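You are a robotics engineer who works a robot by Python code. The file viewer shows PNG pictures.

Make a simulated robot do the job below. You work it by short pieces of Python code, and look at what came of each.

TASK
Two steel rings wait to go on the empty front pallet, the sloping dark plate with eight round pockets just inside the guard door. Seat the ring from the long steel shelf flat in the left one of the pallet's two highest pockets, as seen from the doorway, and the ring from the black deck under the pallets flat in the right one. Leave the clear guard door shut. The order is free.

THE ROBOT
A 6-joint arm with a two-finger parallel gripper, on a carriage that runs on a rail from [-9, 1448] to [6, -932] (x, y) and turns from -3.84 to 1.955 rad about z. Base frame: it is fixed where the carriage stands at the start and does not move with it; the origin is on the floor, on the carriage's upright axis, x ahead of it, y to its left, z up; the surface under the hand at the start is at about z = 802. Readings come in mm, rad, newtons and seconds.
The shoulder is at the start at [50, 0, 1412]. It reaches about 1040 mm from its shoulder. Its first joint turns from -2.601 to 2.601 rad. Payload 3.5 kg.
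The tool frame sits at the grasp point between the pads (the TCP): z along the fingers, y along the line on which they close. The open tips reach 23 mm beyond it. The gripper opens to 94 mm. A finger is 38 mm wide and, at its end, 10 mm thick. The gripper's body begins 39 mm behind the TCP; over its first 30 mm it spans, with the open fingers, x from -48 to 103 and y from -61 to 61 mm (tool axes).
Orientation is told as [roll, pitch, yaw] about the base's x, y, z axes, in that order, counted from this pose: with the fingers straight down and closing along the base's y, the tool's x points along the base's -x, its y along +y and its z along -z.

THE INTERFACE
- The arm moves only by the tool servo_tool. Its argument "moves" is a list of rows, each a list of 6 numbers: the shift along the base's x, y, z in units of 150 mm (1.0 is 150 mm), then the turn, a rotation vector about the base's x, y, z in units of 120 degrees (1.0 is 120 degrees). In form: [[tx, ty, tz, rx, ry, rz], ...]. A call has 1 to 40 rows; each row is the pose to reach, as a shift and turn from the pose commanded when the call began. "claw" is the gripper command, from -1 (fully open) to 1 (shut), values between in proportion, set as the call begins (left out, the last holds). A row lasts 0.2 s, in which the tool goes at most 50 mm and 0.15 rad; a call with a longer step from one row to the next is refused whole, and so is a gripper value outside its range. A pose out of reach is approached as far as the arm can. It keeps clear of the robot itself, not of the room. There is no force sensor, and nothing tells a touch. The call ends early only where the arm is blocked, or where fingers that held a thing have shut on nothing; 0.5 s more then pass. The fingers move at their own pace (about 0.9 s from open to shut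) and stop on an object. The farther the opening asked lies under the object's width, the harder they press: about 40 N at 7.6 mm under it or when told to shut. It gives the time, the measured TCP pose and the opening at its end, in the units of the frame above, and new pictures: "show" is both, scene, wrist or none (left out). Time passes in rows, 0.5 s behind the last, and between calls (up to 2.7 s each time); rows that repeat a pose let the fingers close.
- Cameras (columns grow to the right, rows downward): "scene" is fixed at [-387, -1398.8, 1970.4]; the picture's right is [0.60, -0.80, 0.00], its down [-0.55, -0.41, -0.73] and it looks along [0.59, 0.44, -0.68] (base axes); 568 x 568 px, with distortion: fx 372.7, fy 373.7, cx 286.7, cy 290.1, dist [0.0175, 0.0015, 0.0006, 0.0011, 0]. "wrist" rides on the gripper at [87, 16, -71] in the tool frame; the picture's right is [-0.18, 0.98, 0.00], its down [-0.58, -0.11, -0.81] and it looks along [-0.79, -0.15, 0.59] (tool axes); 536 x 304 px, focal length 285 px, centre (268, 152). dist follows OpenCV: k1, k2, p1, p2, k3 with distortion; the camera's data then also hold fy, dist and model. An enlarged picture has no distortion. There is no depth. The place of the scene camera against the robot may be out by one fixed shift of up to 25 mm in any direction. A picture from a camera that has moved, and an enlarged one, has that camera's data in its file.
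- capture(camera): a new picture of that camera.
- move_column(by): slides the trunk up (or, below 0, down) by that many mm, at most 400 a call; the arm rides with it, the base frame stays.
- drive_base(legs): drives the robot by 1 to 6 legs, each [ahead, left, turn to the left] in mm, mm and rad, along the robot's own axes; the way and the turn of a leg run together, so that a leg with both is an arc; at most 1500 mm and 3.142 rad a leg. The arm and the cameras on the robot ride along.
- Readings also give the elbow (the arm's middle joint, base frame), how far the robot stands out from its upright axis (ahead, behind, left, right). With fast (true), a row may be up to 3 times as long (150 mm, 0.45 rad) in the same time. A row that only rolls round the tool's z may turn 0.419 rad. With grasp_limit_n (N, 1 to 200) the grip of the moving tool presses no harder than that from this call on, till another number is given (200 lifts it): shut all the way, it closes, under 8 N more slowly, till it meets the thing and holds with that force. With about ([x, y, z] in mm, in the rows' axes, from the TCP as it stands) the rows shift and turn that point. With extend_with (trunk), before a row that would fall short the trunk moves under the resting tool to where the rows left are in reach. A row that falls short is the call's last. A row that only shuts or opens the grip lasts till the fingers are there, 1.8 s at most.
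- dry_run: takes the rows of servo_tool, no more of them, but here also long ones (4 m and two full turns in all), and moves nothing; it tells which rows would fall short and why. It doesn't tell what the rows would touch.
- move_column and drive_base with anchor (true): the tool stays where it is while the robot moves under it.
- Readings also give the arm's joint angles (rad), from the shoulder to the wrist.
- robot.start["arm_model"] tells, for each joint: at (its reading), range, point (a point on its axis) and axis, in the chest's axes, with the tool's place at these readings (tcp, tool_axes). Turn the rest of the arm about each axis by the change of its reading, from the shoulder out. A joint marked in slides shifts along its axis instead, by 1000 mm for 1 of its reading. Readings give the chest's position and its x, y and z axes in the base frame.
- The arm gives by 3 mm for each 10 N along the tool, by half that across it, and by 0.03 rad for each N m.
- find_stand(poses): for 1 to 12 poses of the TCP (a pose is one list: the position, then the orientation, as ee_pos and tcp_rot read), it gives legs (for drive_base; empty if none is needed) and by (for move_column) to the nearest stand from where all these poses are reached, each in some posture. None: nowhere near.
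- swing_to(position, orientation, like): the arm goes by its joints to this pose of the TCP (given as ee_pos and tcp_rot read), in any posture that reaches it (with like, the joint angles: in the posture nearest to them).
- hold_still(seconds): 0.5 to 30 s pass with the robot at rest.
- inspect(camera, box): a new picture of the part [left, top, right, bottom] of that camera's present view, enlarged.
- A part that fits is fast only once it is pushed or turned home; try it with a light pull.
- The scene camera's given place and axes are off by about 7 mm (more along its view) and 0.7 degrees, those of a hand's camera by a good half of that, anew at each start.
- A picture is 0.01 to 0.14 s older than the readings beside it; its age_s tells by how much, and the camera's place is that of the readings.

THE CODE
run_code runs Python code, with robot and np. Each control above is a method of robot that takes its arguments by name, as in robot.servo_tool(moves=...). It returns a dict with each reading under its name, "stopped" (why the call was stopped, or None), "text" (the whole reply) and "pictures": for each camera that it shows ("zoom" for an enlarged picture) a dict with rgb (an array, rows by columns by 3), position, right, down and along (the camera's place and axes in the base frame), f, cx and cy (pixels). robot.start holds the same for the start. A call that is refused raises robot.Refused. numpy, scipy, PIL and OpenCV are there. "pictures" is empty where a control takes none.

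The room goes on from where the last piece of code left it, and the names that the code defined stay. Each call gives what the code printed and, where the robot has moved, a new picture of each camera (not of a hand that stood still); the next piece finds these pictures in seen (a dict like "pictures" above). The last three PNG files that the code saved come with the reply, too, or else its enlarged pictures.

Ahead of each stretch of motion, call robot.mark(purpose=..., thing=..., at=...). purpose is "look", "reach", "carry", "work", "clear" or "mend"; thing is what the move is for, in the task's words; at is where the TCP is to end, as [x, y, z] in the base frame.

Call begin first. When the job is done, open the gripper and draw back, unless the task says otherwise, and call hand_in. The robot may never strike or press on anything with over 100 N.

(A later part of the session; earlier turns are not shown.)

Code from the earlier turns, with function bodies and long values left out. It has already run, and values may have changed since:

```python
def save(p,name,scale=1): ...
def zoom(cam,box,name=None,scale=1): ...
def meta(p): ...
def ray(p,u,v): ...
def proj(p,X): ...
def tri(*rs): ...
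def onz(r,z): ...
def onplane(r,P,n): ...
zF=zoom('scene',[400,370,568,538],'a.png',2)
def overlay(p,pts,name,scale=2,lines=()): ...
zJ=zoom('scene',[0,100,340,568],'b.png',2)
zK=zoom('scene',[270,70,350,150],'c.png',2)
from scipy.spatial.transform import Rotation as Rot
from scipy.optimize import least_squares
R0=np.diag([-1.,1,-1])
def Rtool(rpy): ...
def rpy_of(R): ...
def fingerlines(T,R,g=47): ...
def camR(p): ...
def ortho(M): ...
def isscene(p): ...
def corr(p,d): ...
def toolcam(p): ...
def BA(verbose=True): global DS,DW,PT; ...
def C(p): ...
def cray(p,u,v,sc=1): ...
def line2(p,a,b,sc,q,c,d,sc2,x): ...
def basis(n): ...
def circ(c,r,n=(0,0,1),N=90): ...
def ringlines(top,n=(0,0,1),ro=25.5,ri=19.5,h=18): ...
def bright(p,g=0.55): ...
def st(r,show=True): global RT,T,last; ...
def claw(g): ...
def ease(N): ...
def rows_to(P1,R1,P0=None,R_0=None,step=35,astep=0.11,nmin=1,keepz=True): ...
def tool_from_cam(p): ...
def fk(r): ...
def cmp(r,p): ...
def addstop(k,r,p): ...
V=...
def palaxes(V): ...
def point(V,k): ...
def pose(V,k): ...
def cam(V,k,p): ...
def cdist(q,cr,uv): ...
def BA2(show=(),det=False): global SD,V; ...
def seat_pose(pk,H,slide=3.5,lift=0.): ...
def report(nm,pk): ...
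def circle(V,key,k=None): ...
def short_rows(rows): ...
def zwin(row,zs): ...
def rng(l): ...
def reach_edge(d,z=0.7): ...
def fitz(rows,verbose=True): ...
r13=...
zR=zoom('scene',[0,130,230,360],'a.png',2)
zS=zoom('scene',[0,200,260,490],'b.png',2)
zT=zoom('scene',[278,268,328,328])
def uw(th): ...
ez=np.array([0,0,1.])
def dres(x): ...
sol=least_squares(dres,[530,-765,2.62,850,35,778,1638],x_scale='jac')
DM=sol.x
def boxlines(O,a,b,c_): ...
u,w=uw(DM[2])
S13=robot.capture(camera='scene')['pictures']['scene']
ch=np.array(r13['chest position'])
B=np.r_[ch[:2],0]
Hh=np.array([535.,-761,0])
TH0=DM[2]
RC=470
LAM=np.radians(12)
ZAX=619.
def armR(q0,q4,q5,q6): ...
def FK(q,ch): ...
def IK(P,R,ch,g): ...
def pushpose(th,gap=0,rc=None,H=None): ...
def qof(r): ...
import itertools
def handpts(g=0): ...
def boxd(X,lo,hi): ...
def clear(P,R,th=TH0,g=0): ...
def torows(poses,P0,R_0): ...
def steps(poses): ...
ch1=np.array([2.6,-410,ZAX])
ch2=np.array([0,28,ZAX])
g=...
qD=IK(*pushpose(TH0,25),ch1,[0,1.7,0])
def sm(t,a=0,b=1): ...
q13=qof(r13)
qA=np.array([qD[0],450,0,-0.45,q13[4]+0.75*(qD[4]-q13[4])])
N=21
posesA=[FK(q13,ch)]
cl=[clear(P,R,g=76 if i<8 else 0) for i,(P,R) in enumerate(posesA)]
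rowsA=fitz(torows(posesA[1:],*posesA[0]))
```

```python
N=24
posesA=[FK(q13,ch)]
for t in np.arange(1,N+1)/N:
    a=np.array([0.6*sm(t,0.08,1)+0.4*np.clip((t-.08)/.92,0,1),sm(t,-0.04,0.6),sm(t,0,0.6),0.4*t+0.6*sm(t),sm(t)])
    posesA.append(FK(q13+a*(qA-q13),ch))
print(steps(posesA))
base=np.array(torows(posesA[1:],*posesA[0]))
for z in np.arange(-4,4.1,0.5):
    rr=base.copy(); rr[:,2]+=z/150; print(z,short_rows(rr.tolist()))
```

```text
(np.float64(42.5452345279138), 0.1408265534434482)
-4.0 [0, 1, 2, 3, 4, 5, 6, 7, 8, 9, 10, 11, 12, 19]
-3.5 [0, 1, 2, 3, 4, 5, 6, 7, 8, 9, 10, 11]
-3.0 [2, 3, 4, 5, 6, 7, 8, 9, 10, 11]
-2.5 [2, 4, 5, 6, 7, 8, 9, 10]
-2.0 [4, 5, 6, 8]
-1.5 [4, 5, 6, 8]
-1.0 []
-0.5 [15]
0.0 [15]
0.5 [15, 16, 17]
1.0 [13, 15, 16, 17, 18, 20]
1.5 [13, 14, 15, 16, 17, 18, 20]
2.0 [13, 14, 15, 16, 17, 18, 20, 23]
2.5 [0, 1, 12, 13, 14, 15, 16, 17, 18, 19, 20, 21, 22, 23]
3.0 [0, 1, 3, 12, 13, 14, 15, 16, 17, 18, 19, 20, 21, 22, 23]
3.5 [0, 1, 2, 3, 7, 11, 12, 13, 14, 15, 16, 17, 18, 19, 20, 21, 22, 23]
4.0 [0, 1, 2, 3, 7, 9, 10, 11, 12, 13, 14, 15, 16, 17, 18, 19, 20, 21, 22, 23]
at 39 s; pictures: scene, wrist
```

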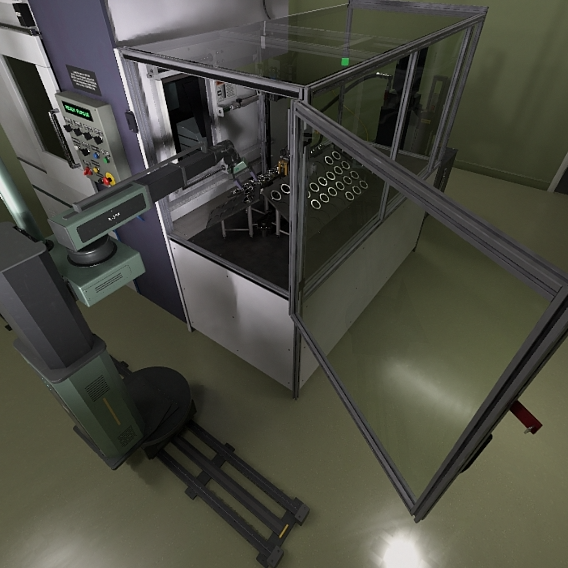

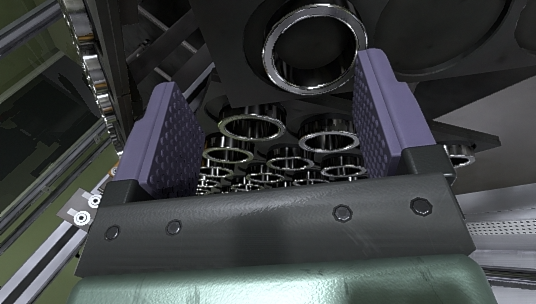

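```python
def fitz(rows,verbose=True):
    base=np.array(rows,float); zs=np.arange(-9,9.01,0.5)
    for it in range(2):
        ok=np.ones((len(zs),len(base)),bool)
        for i,z in enumerate(zs):
            rr=base.copy(); rr[:,2]+=z/150; ok[i,short_rows(rr.tolist())]=False
        if not ok.any(0).all(): print('no window',np.where(~ok.any(0))[0]); return None
        c_=np.array([(zs[ok[:,j]].min()+zs[ok[:,j]].max())/2 for j in range(len(base))]); base[:,2]+=c_/150
        if it==0 and verbose: print('centres',c_)
        zs=np.arange(-4,4.01,0.5)
    m=[z for z in np.arange(-3,3.01,0.5) if not short_rows((base+[0,0,z/150,0,0,0]).tolist())]
    if verbose: print('margin',rng(m))
    return base.tolist() if not short_rows(base.tolist()) else None
rowsA=fitz(base)
if rowsA:
    robot.mark(purpose='reach',thing='clear guard door',at=pushpose(TH0)[0].round().tolist())
    r14=st(robot.servo_tool(moves=rowsA,claw=1))
```

```text
centres [-0.5  -0.5   0.5   0.    1.75  1.5   1.5   0.5   1.5   0.75  0.75  0.25 -0.75 -2.5  -2.   -4.   -3.   -3.   -2.5  -0.75 -2.5  -1.25 -1.25 -1.5 ]
margin (np.float64(-2.0), np.float64(2.5), 10)
time_s: 41.9
ee_pos: [601.7, -458.6, 1126.0]
tcp_rot: [-0.213, -0.61, -0.13]
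finger_gap: 7.5
joint angles: [0.375, 0.0, 0.047, 0.047, -0.089, -0.934, -0.147]
elbow: [418.7, -371.6, 1264.9]
out of reach, approached as far as the arm can: row 11 (row 11: the arm can't take that pose from this posture; short by 21.0 mm and 0.07 rad)
joints allow a turn about the tool's z of: [3.142, -2.793]
trunk travel left (down, up): [-789.0, 181.0]
robot x, y, heading: [1.9, -225.3, 0.004]
stands out: [631.0, 287.0, 1886.0, 916.0]
chest position: [0.6, -226.8, 1265.4]
chest axes: [[1.0, 0.0, 0.0], [0.0, 1.0, 0.0], [0.0, 0.0, 1.0]]
at 42 s; pictures: scene, wrist
```

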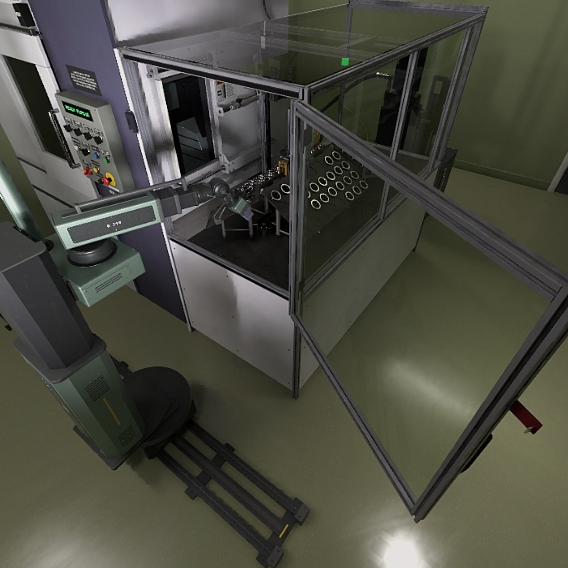

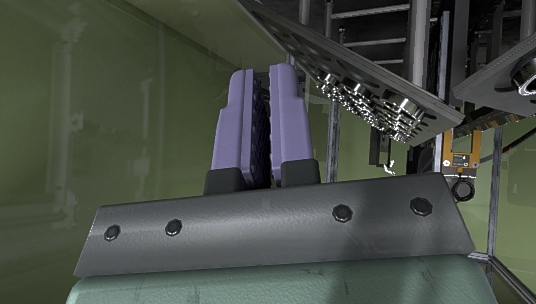

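```python
def like(q): return [float(q[0]),0.,float((q[1]-400)/2000),float((q[1]-400)/2000),float(q[2]),float(q[3]),float(q[4])]
def swing(q,ch):
    P,R=FK(q,ch); return st(robot.swing_to(position=P.tolist(),orientation=rpy_of(R).tolist(),like=like(q)))
def minclear(poses,th=TH0):
    cl=[clear(P,R,th) for P,R in poses]; return {k:round(min(c[k] for c in cl)) for k in cl[0]}
ch=np.array([1,-226.5,1265.2]); q14=qof(r14); qA=np.array([qD[0],430,0,-0.5,0.35])
mc=minclear([FK(q14+t*(qA-q14),ch) for t in np.linspace(0,1,30)]); print(mc)
print('descent',minclear([FK(qA,[1,-226.5,z]) for z in np.linspace(1265,ZAX,30)]))
zU=zoom('scene',[235,180,265,210]); overlay(bright(zU,0.6),[],'a.png',1)
if min(mc.values())>55:
    r15=swing(qA,ch)
    if not r15['stopped'] and np.linalg.norm(T-FK(qA,ch)[0])<12:
        st(robot.move_column(by=-400),False)
        if not last['stopped']: r16=st(robot.move_column(by=float(ZAX-(475.9-last['trunk travel left (down, up)'][0]))))
```

```text
{'door': 72, 'post': 69, 'cell': 293, 'pal': 188}
descent {'door': 173, 'post': 227, 'cell': 263, 'pal': 544}
time_s: 44.2
ee_pos: [268.0, -763.3, 1180.6]
tcp_rot: [0.563, -0.969, -1.84]
finger_gap: 0.0
joint angles: [1.185, 0.0, 0.014, 0.014, 0.0, -0.499, 0.351]
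elbow: [176.5, -533.8, 1261.0]
trunk travel left (down, up): [-789.0, 181.0]
robot x, y, heading: [1.9, -225.3, 0.004]
stands out: [304.0, 287.0, 1886.0, 916.0]
chest position: [0.7, -227.1, 1263.7]
chest axes: [[1.0, 0.0, -0.0001], [0.0, 1.0, 0.0], [0.0001, 0.0, 1.0]]
time_s: 52.3
ee_pos: [268.6, -765.0, 535.3]
tcp_rot: [0.557, -0.969, -1.837]
finger_gap: 0.0
joint angles: [1.187, 0.0, 0.016, 0.016, -0.002, -0.501, 0.351]
elbow: [175.2, -534.1, 616.5]
trunk travel left (down, up): [-144.0, 826.0]
robot x, y, heading: [1.9, -225.3, 0.004]
stands out: [304.0, 287.0, 1886.0, 916.0]
chest position: [-0.1, -227.1, 618.5]
chest axes: [[1.0, 0.0, 0.0], [0.0, 1.0, 0.0], [0.0, 0.0, 1.0]]
at 52 s; pictures: scene, wrist, a.png
```

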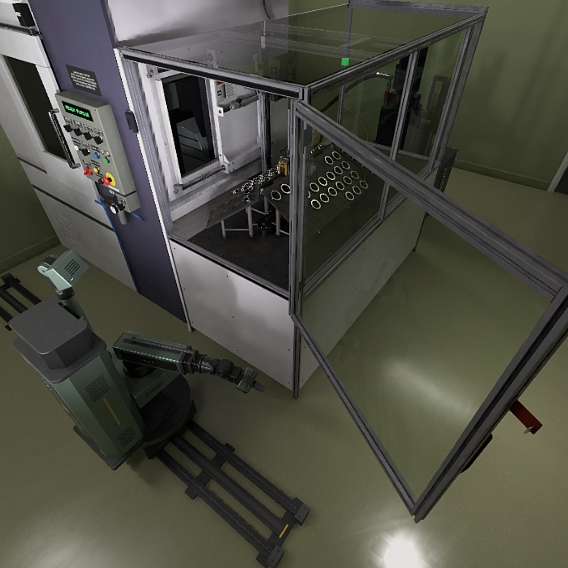

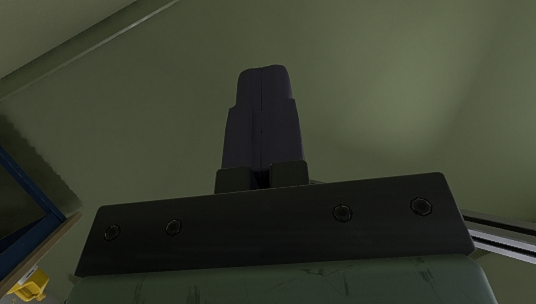

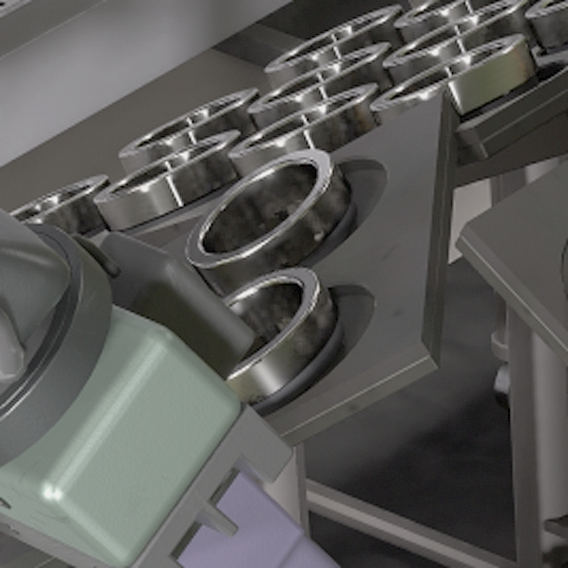

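```python
S16=seen['scene']
st(robot.drive_base(legs=[[1.2,-186,0]]))
ch=np.array(last['chest position']); ch[2]=619.3
qD=IK(*pushpose(TH0,25),ch,[0,1.7,0]); print(qD)
qB=np.array([qD[0],690,0.05,0.55,0.5]); q17=qof(last)
mc=minclear([FK(q17+t*(qB-q17),ch) for t in np.linspace(0,1,30)]); print(mc)
if not last['stopped'] and min(mc.values())>25:
    r18=swing(qB,ch)
    W18=robot.capture(camera='wrist')['pictures']['wrist']; cmp(r18,W18); addstop(18,r18,W18); V['s18']=np.zeros(6)
    def raillines(th,a0=250,a1=700,H=None):
        u,w=uw(th); O=np.array([DM[0],DM[1],0]) if H is None else H
        return [np.linspace(O+a0*u+b*w+z*ez,O+a1*u+b*w+z*ez,10) for b in(0,30) for z in(783,813)]
    z18b=zoom('scene',[255,370,365,480]); overlay(bright(C(z18b),0.7),[],'b.png',2,raillines(TH0)+fingerlines(*pose(V,18),0))
    overlay(bright(cam(V,18,W18),0.7),[],'a.png',3,raillines(TH0,380,850))
```

```text
time_s: 54.0
ee_pos: [272.2, -953.0, 535.5]
tcp_rot: [0.559, -0.968, -1.833]
finger_gap: 0.0
joint angles: [1.187, 0.0, 0.016, 0.016, -0.002, -0.501, 0.351]
elbow: [178.9, -722.5, 619.2]
trunk travel left (down, up): [-144.0, 826.0]
robot x, y, heading: [4.6, -419.6, 0.005]
stands out: [304.0, 287.0, 2074.0, 727.0]
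chest position: [3.0, -415.9, 619.1]
chest axes: [[1.0, 0.0018, 0.0], [-0.0018, 1.0, 0.0], [0.0, 0.0, 1.0]]
[  1.185 858.726   0.131   1.735   0.68 ]
{'door': 43, 'post': 244, 'cell': 280, 'pal': 756}
time_s: 55.7
ee_pos: [363.1, -1193.1, 708.5]
tcp_rot: [2.425, -0.809, 2.807]
finger_gap: 0.0
joint angles: [1.187, 0.0, 0.145, 0.145, 0.044, 0.55, 0.51]
elbow: [277.2, -962.9, 620.3]
trunk travel left (down, up): [-144.0, 826.0]
robot x, y, heading: [2.3, -417.0, 0.004]
stands out: [431.0, 287.0, 2075.0, 806.0]
chest position: [2.9, -416.1, 618.5]
chest axes: [[1.0, 0.0018, 0.0], [-0.0018, 1.0, 0.0], [0.0, 0.0, 1.0]]
read [363.1, -1193.1, 708.5] [2.425, -0.809, 2.807] | cam [  362.7 -1191.8   709.2] [2.4287, -0.8053, 2.8073] | fk [  363.9 -1192.6   708.3] [2.4257, -0.8065, 2.8075]
at 56 s; pictures: scene, wrist, b.png, a.png
```

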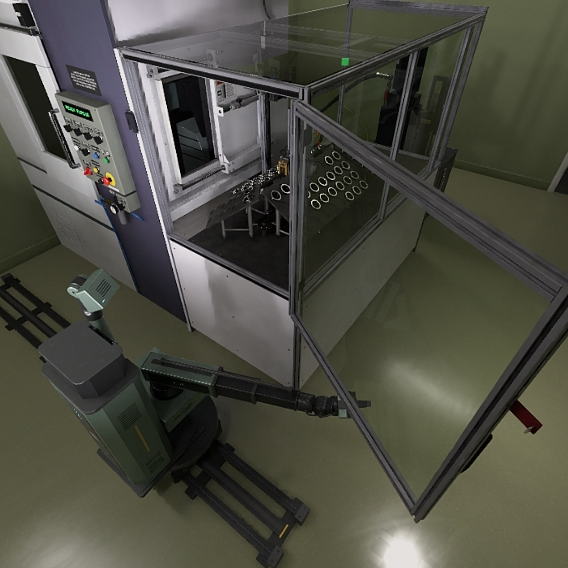

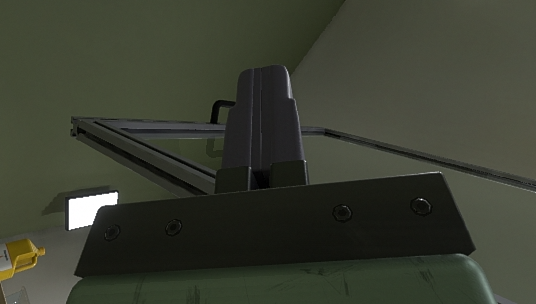

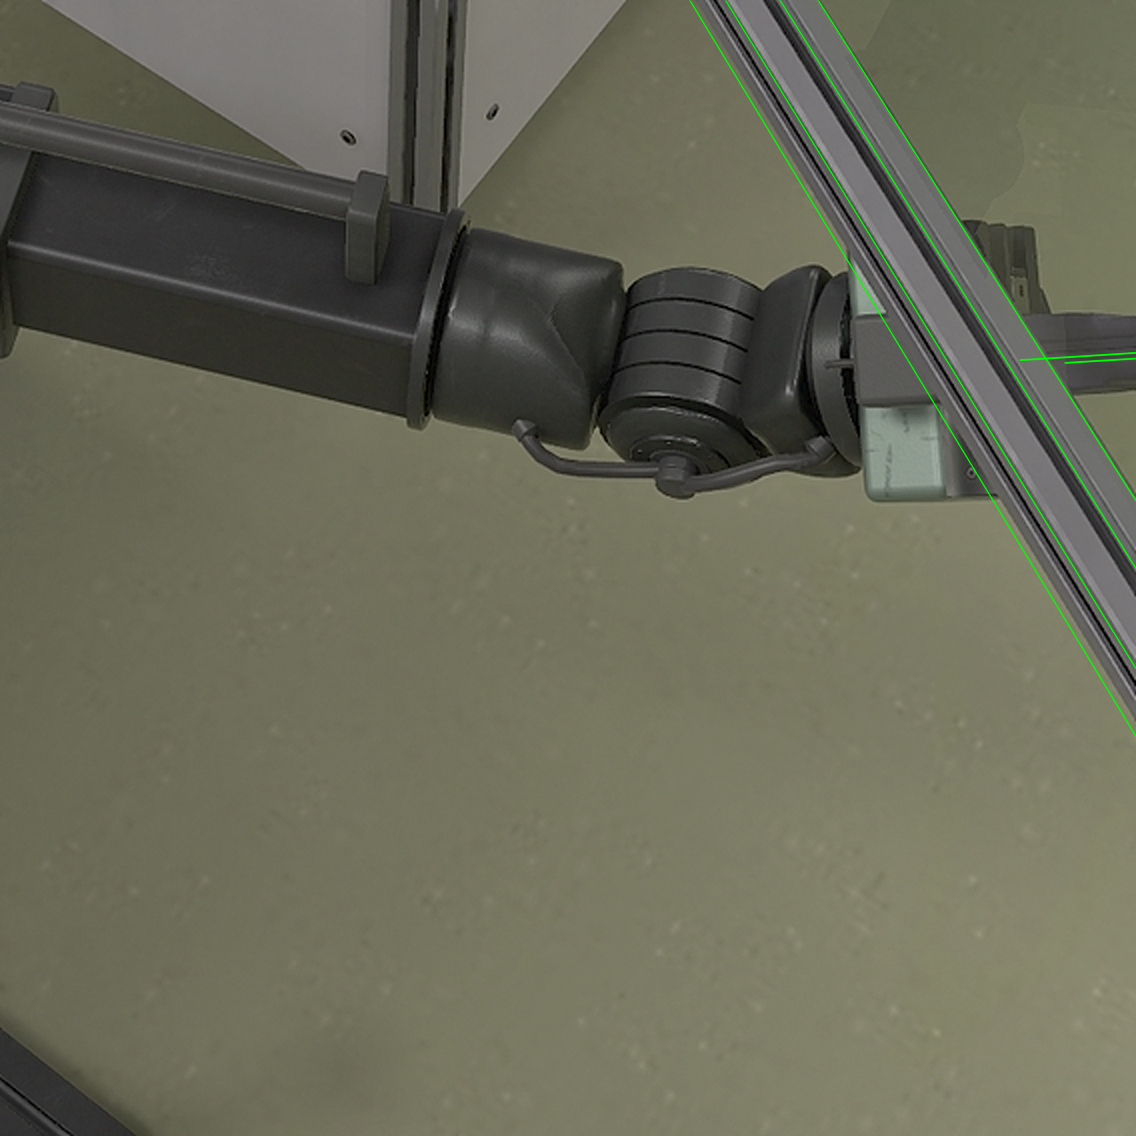

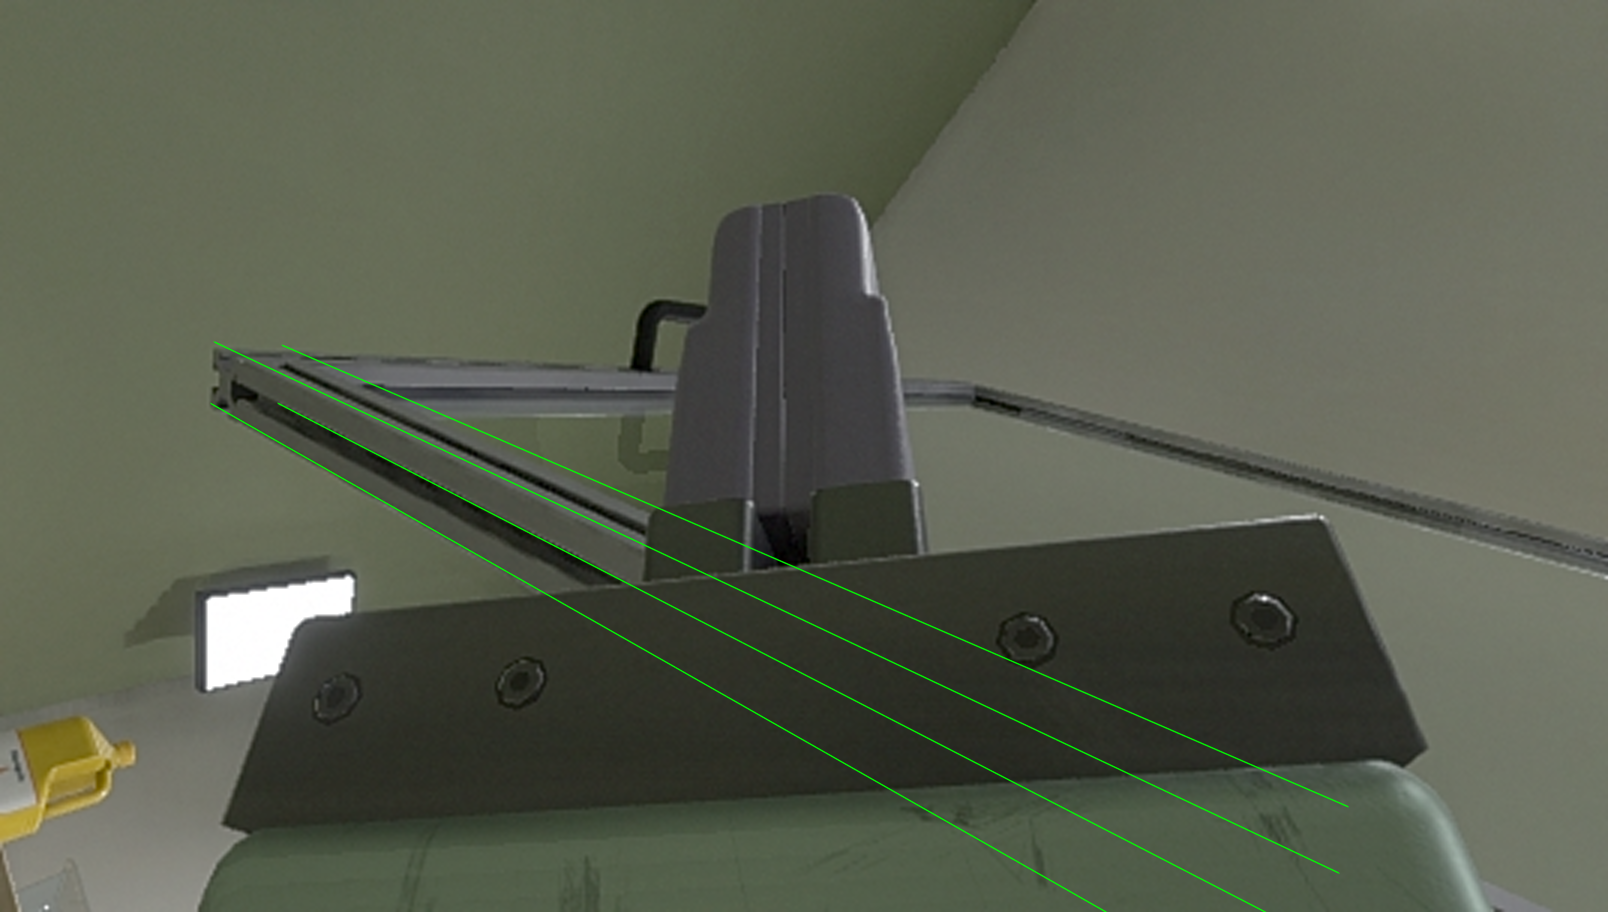

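```python
def centres(rows,zs=np.arange(-10,10.01,0.5)):
    base=np.array(rows,float); ok=np.ones((len(zs),len(base)),bool)
    for i,z in enumerate(zs):
        ok[i,short_rows((base+[0,0,z/150,0,0,0]).tolist())]=False
    return np.array([((zs[ok[:,j]].min()+zs[ok[:,j]].max())/2 if ok[:,j].any() else np.nan) for j in range(len(base))]),ok.sum(0)
c0,n0=centres([[0]*6]*40); print(c0,n0,np.nanmean(c0))
c1,n1=centres([[-5*i/150,0,0,0,0,0] for i in range(1,41)]); print(c1,n1,np.nanmean(c1))
q18=qof(r18); qD=IK(*pushpose(TH0,20),ch,[0,1.7,0])
print([round(clear(*FK(q18+t*(qD-q18),ch))['door']) for t in np.linspace(0,1,15)])
```

```text
[-0.25 -0.25  0.    0.    0.5   0.5   0.5   0.    0.5   0.    0.    0.   -0.25 -0.5  -0.25 -0.5  -0.5  -0.5  -0.25 -0.25 -0.5  -0.25 -0.25 -0.25 -0.5  -0.5
 -0.5  -0.25 -0.25 -0.5  -0.25 -0.25 -0.25 -0.25 -0.25 -0.25 -0.25 -0.25 -0.25 -0.5 ] [14 14 15 15 15 15 15 15 15 15 15 15 16 17 16 17 17 17 16 16 17 16 16 16 17 17 17 16 16 17 16 16 16 16 16 16 16 16 16 17] -0.2
[-0.25 -0.25  0.    0.    0.5   0.5   0.5   0.25  0.5   0.25  0.25  0.   -0.5  -1.   -1.   -1.5  -1.25 -1.25 -1.   -0.25 -1.   -0.5  -0.75 -1.   -1.5  -1.5
 -1.   -0.25 -0.5  -1.   -0.5  -1.    0.   -0.5  -0.75 -1.   -0.25 -0.25 -1.   -1.25] [12 12 13 13 13 13 13 12 13 12 12 13 13 13 13 13 12 12 13 12 13 13 12 13 13 13 13 12 13 13 13 13 13 13 14 13 12 12 13 14] -0.525
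[43, 37, 32, 27, 24, 21, 19, 18, 17, 19, 21, 25, 28, 24, 20]
at 56 s; pictures: scene, wrist
```

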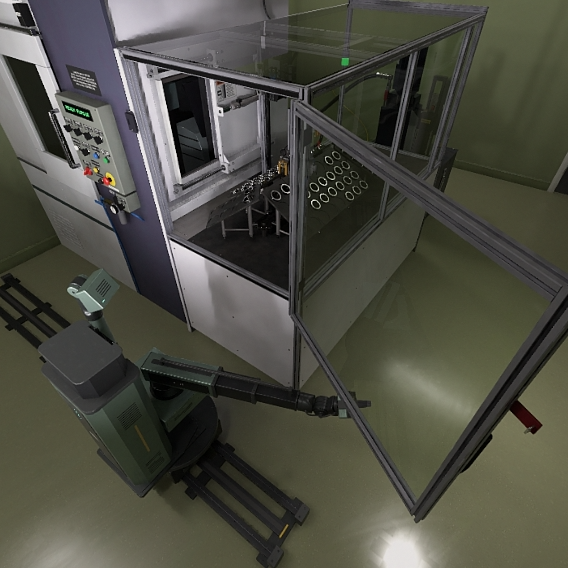

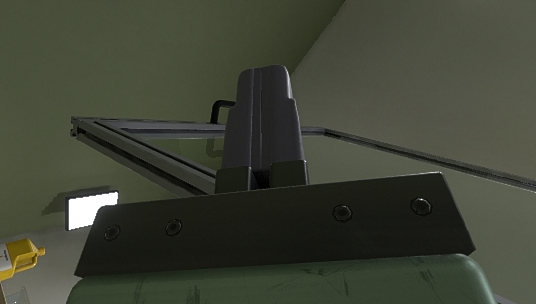

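```python
CREF=c0.copy()
r19=swing(qD,ch)
W19=robot.capture(camera='wrist')['pictures']['wrist']; cmp(r19,W19); addstop(19,r19,W19); V['s19']=np.zeros(6)
z19b=zoom('scene',[320,370,400,450]); overlay(bright(C(z19b),0.7),[],'b.png',2)
overlay(bright(cam(V,19,W19),0.7),[],'a.png',3,raillines(TH0,350,620))
```

```text
time_s: 57.5
ee_pos: [340.9, -1192.0, 787.6]
tcp_rot: [3.139, 0.213, 2.627]
finger_gap: 0.0
joint angles: [1.189, 0.0, 0.229, 0.229, 0.134, 1.735, 0.684]
elbow: [333.6, -1116.2, 620.7]
trunk travel left (down, up): [-144.0, 826.0]
robot x, y, heading: [2.3, -417.0, 0.004]
stands out: [462.0, 287.0, 2075.0, 846.0]
chest position: [2.9, -416.1, 619.0]
chest axes: [[1.0, 0.0018, 0.0], [-0.0018, 1.0, 0.0], [0.0, 0.0, 1.0]]
read [340.9, -1192.0, 787.6] [3.139, 0.213, 2.627] | cam [  341.6 -1191.4   787.8] [-3.1407, 0.2115, 2.6293] | fk [  342.4 -1194.    787.2] [3.1404, 0.2116, 2.6272]
at 57 s; pictures: scene, wrist, b.png, a.png
```

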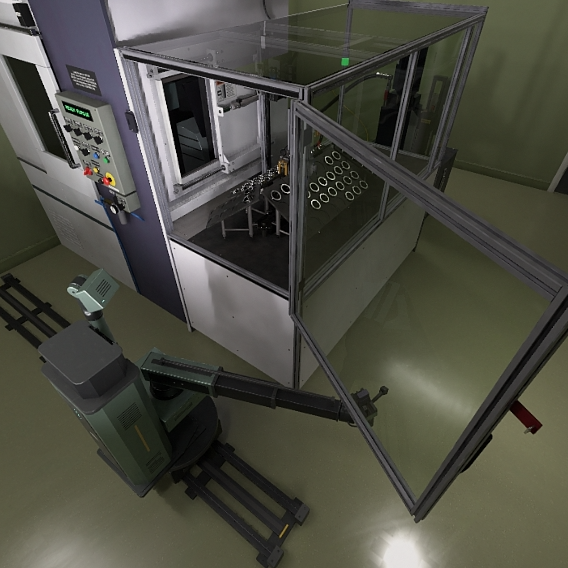

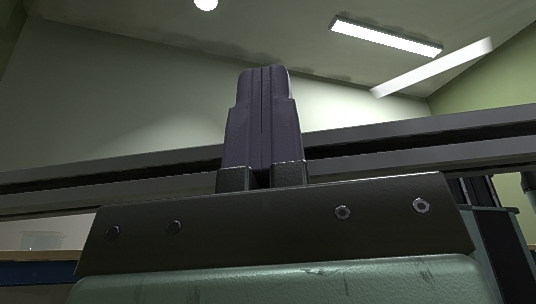

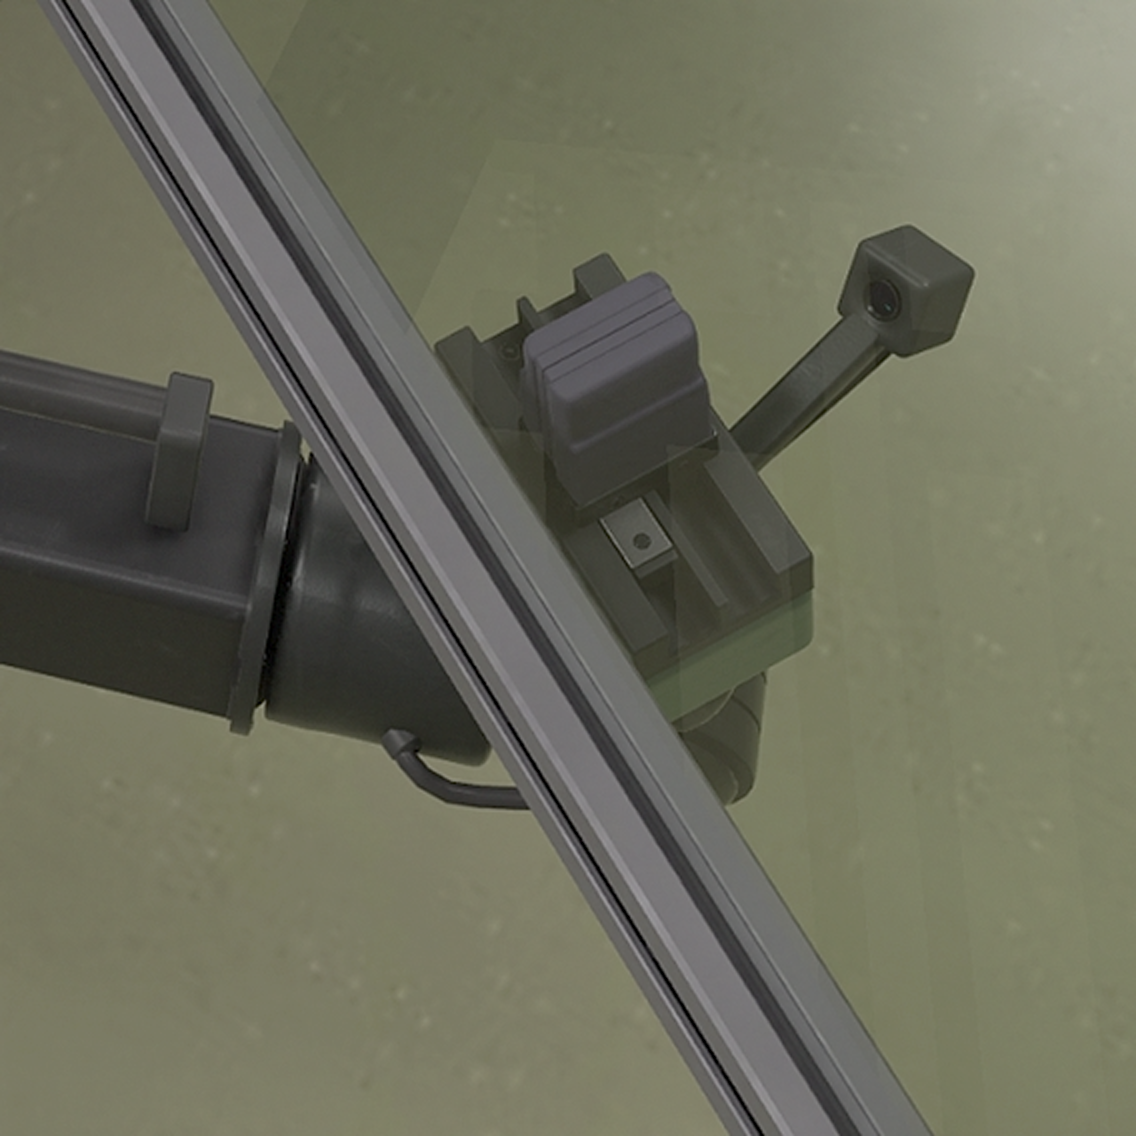

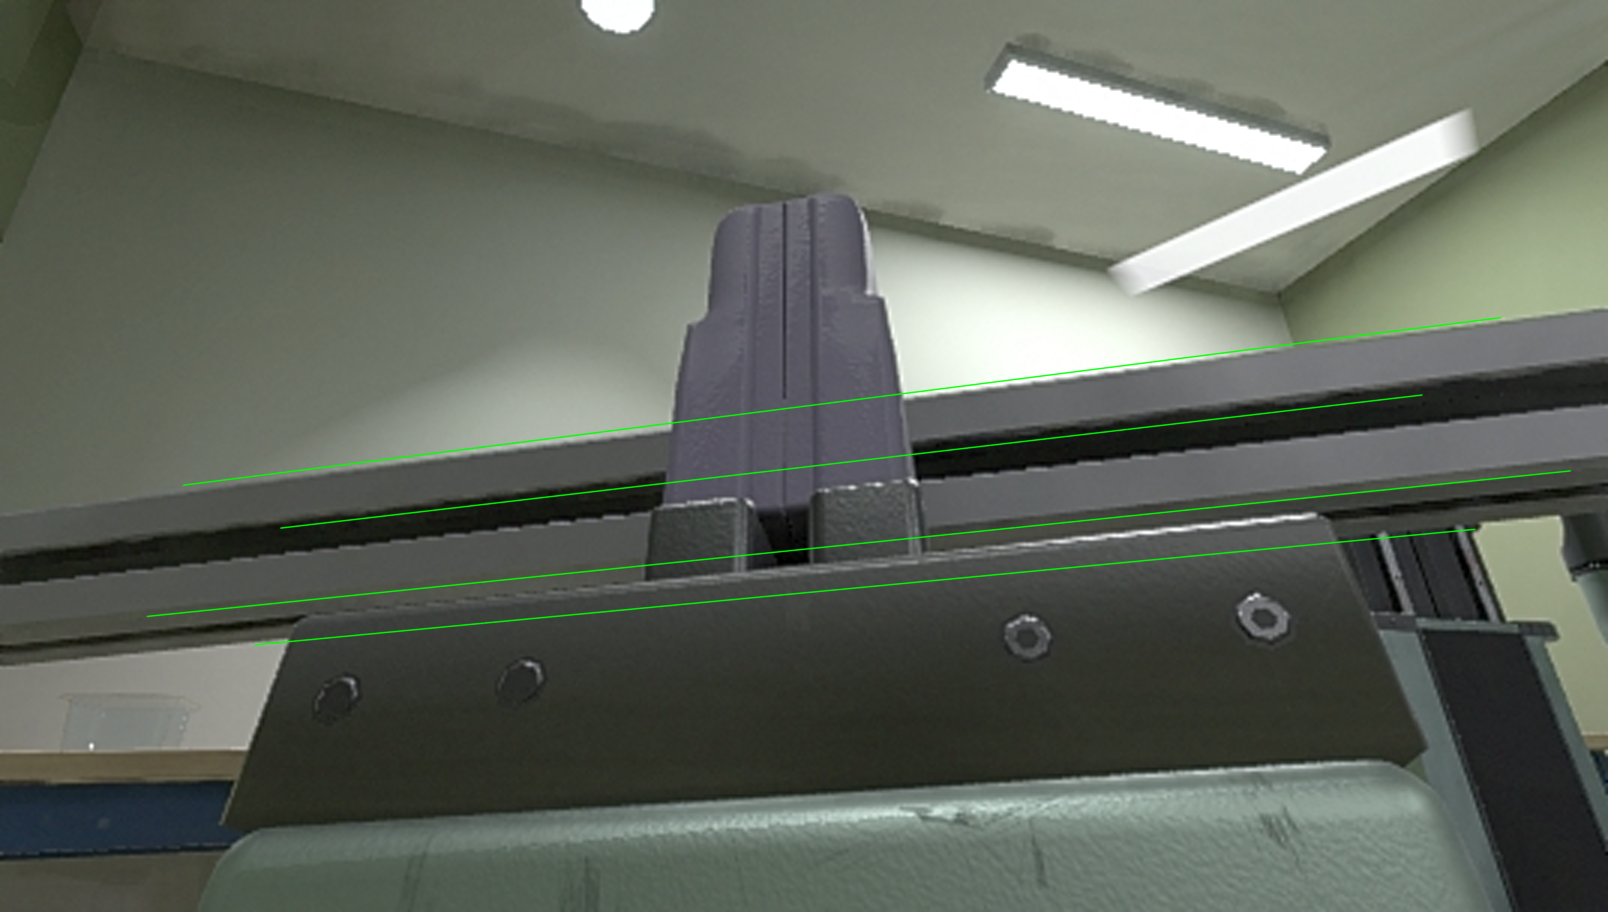

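```python
def profile(N,knots):
    v=np.interp(np.linspace(0,1,N),*zip(*knots)); return np.cumsum(v)/v.sum()
def cur():
    b,Rb=fk(last); P=0.5*b+0.5*T; R=ortho(Rb+RT); P[2]=ZAX+172*R[2,2]; return P,R
def run_poses(poses,**kw):
    P0,R_0=cur(); rows=np.array(torows(poses,P0,R_0))
    c_,_=centres([[0]*6]*len(rows),np.arange(-9,9.01,0.5)); m=c_-CREF[:len(rows)]
    m=np.convolve(np.pad(m,1,'edge'),[1/3]*3,'valid'); rows[:,2]+=m/150
    print('z allowance',m[0].round(1),m[-1].round(1),'steps',steps([(P0,R_0)]+list(poses)),'dry',short_rows(rows.tolist()))
    return st(robot.servo_tool(moves=rows.tolist(),**kw))
def arcposes(th0,gap0,th1,fr):
    L=gap0+(th0-th1)*RC
    return [pushpose(th0,gap0-d) if d<gap0 else pushpose(th0-(d-gap0)/RC) for d in fr*L]
TH1=np.radians(92.3)
robot.mark(purpose='work',thing='clear guard door, swing it shut',at=pushpose(0)[0].round().tolist())
r20=run_poses(arcposes(TH0,20,TH1,profile(40,[(0,6),(.08,7),(.3,18),(.62,18),(1,3)])))
S20=robot.capture(camera='scene')['pictures']['scene']
def doorlines(th):
    u,w=uw(th); return boxlines(Hh+783.5*ez,u*856,w*30,ez*852)
overlay(C(S20),[],'a.png',2,doorlines(TH1))
```

```text
z allowance 0.0 0.2 steps (np.float64(17.491807227351728), 0.03717284164646639) dry []
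time_s: 65.7
ee_pos: [66.9, -801.5, 786.8]
tcp_rot: [-3.135, 0.205, 1.613]
finger_gap: 0.0
joint angles: [1.539, 0.0, 0.01, 0.01, -0.003, 1.775, 0.009]
elbow: [63.7, -736.8, 620.6]
joints allow a turn about the tool's z of: [2.967, -2.967]
trunk travel left (down, up): [-144.0, 826.0]
robot x, y, heading: [2.3, -417.0, 0.004]
stands out: [218.0, 287.0, 2075.0, 726.0]
chest position: [2.9, -416.1, 618.4]
chest axes: [[1.0, 0.0018, 0.0], [-0.0018, 1.0, -0.0001], [0.0, 0.0001, 1.0]]
at 66 s; pictures: scene, wrist, a.png
```

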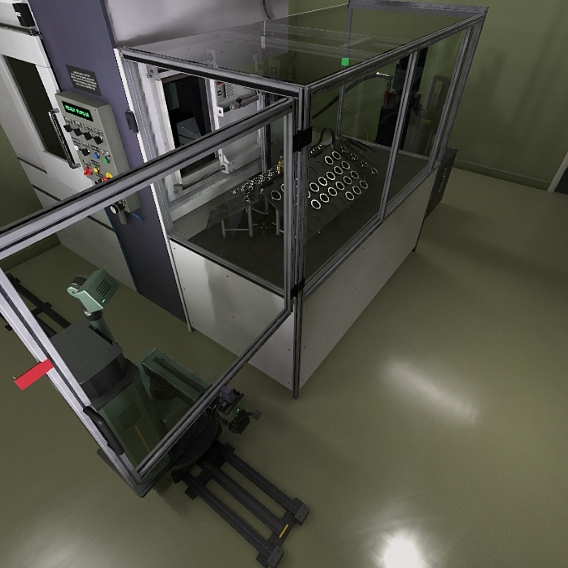

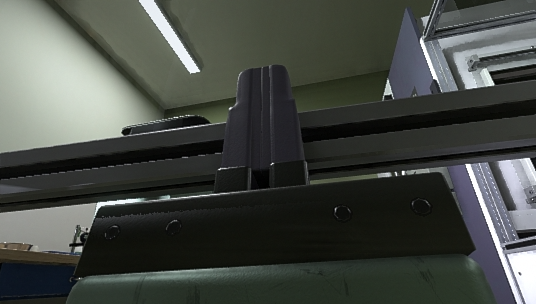

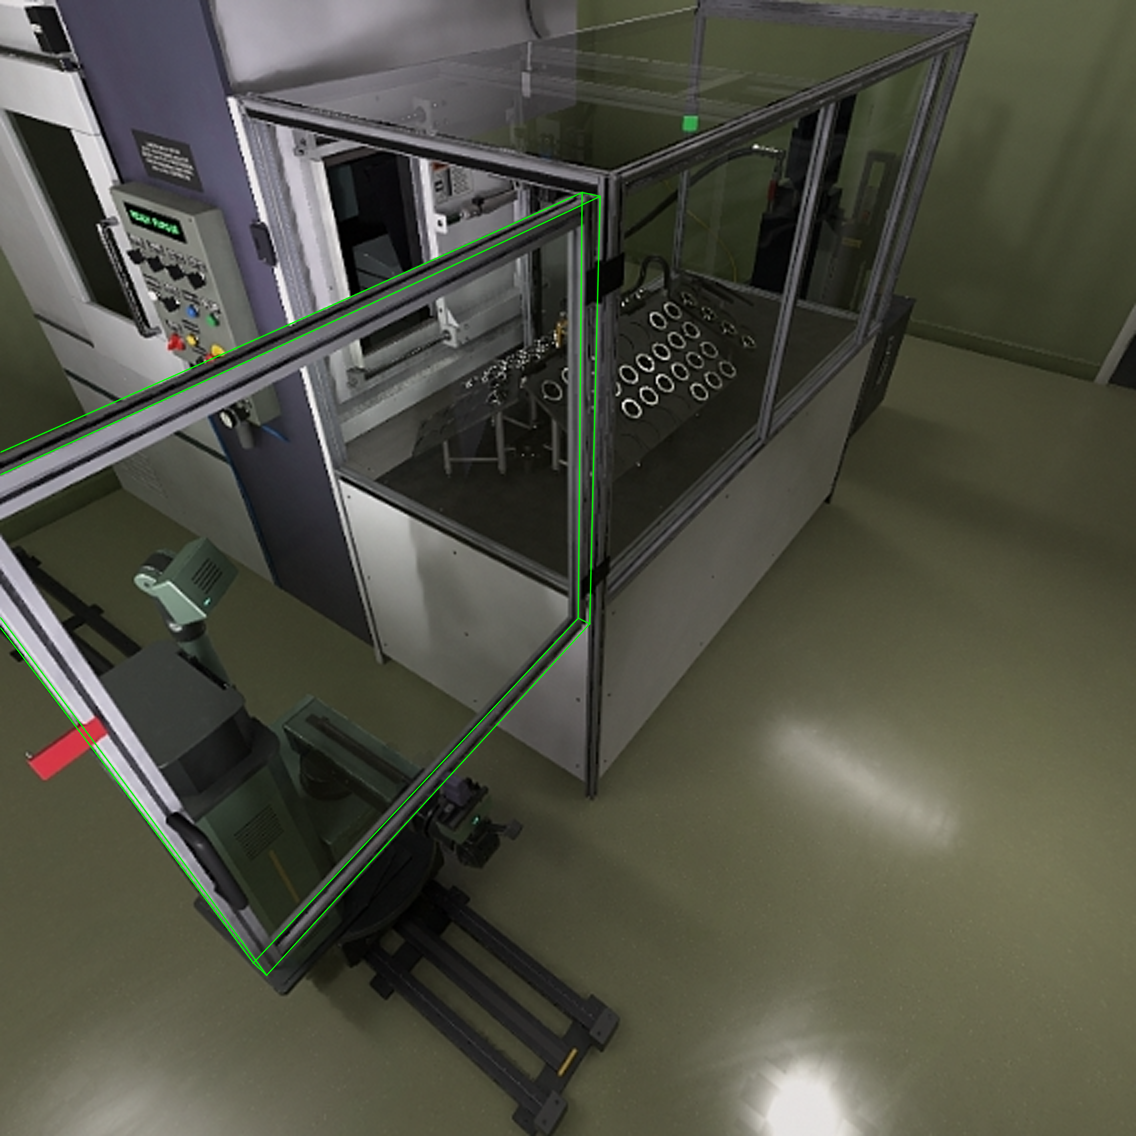

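```python
for nm,a,b in [('collar FR',(107,345),(140,371)),('head',(88,264),(119,286)),('head low',(72,286),(103,309)),('coltop',(86,322),(122,349))]:
    o1,d1=cray(S16,*a); o2,d2=cray(S20,*b); X,e=tri((o1-[1,-227,0],d1),(o2-[3,-416,0],d2)); print(nm,X.round(),e,'dist to hinge at y=29',np.linalg.norm((X+[0,29,0]-Hh)[:2]).round())
r21=st(robot.drive_base(legs=[[-2.8,446,0]],anchor=True))
```

```text
collar FR [ -84. -134.  878.] [0.6, 0.6] dist to hinge at y=29 902.0
head [  33.   42. 1091.] [2.9, 2.9] dist to hinge at y=29 972.0
head low [ -48.   40. 1045.] [1.4, 1.4] dist to hinge at y=29 1014.0
coltop [-113. -153. 1041.] [0.4, 0.4] dist to hinge at y=29 909.0
time_s: 80.2
ee_pos: [63.3, -790.6, 786.9]
tcp_rot: [-3.137, 0.205, 1.611]
finger_gap: 0.0
joint angles: [1.553, 0.0, 0.234, 0.234, 0.0, 1.777, 0.023]
elbow: [66.2, -726.2, 618.9]
trunk travel left (down, up): [-144.0, 826.0]
robot x, y, heading: [-0.7, 39.5, 0.005]
stands out: [219.0, 287.0, 1617.0, 1185.0]
chest position: [-0.7, 42.4, 618.6]
chest axes: [[1.0, -0.0002, 0.0], [0.0002, 1.0, 0.0001], [0.0, -0.0001, 1.0]]
at 80 s; pictures: scene, wrist
```

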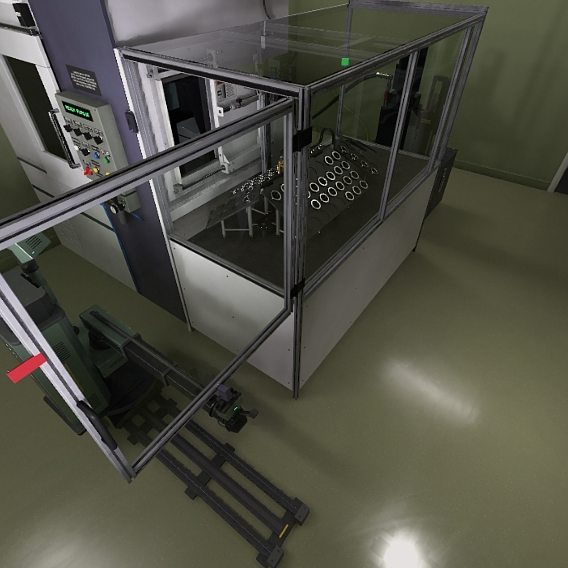

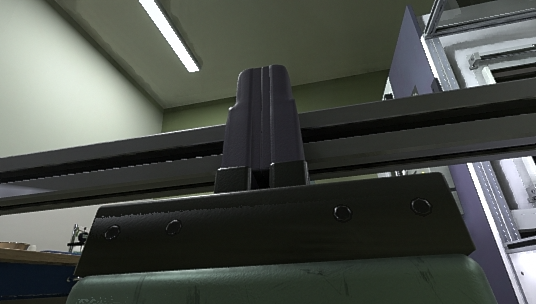

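```python
def theta_now():
    P,R=cur(); d=P+R@[-19,0,23]-Hh; return np.arctan2(-d[0],d[1]),np.hypot(d[0],d[1])
th,rr_=theta_now(); print(np.degrees(th),rr_); RC=472
TH2=np.radians(8)
r22=run_poses(arcposes(th,0,TH2,profile(40,[(0,7),(.15,20),(.75,20),(1,5)])))
th,rr_=theta_now(); print(np.degrees(th),rr_)
S22=robot.capture(camera='scene')['pictures']['scene']
overlay(C(S22),[],'a.png',2,doorlines(th))
z22=zoom('scene',[85,40,215,270],'b.png',2)
```

```text
90.74152837994554 472.2524433993638
z allowance 0.0 0.2 steps (np.float64(20.23242974399898), 0.04281615617768977) dry []
time_s: 86.2
ee_pos: [288.4, -358.7, 787.2]
tcp_rot: [-3.14, 0.204, 0.503]
finger_gap: 0.0
joint angles: [1.107, 0.0, 0.033, 0.033, -0.204, 1.578, -1.531]
elbow: [213.3, -283.1, 619.5]
out of reach, approached as far as the arm can: row 28 (row 28: the arm can't take that pose from this posture; short by 11.0 mm and 0.017 rad)
joints allow a turn about the tool's z of: [4.538, -1.396]
trunk travel left (down, up): [-144.0, 826.0]
robot x, y, heading: [-0.7, 39.4, 0.005]
stands out: [329.0, 287.0, 1617.0, 1184.0]
chest position: [-0.7, 42.5, 618.6]
chest axes: [[1.0, -0.0002, -0.0001], [0.0002, 1.0, 0.0], [0.0001, 0.0, 1.0]]
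28.654445382816345 471.8706499687179
at 87 s; pictures: scene, wrist, a.png, b.png
```

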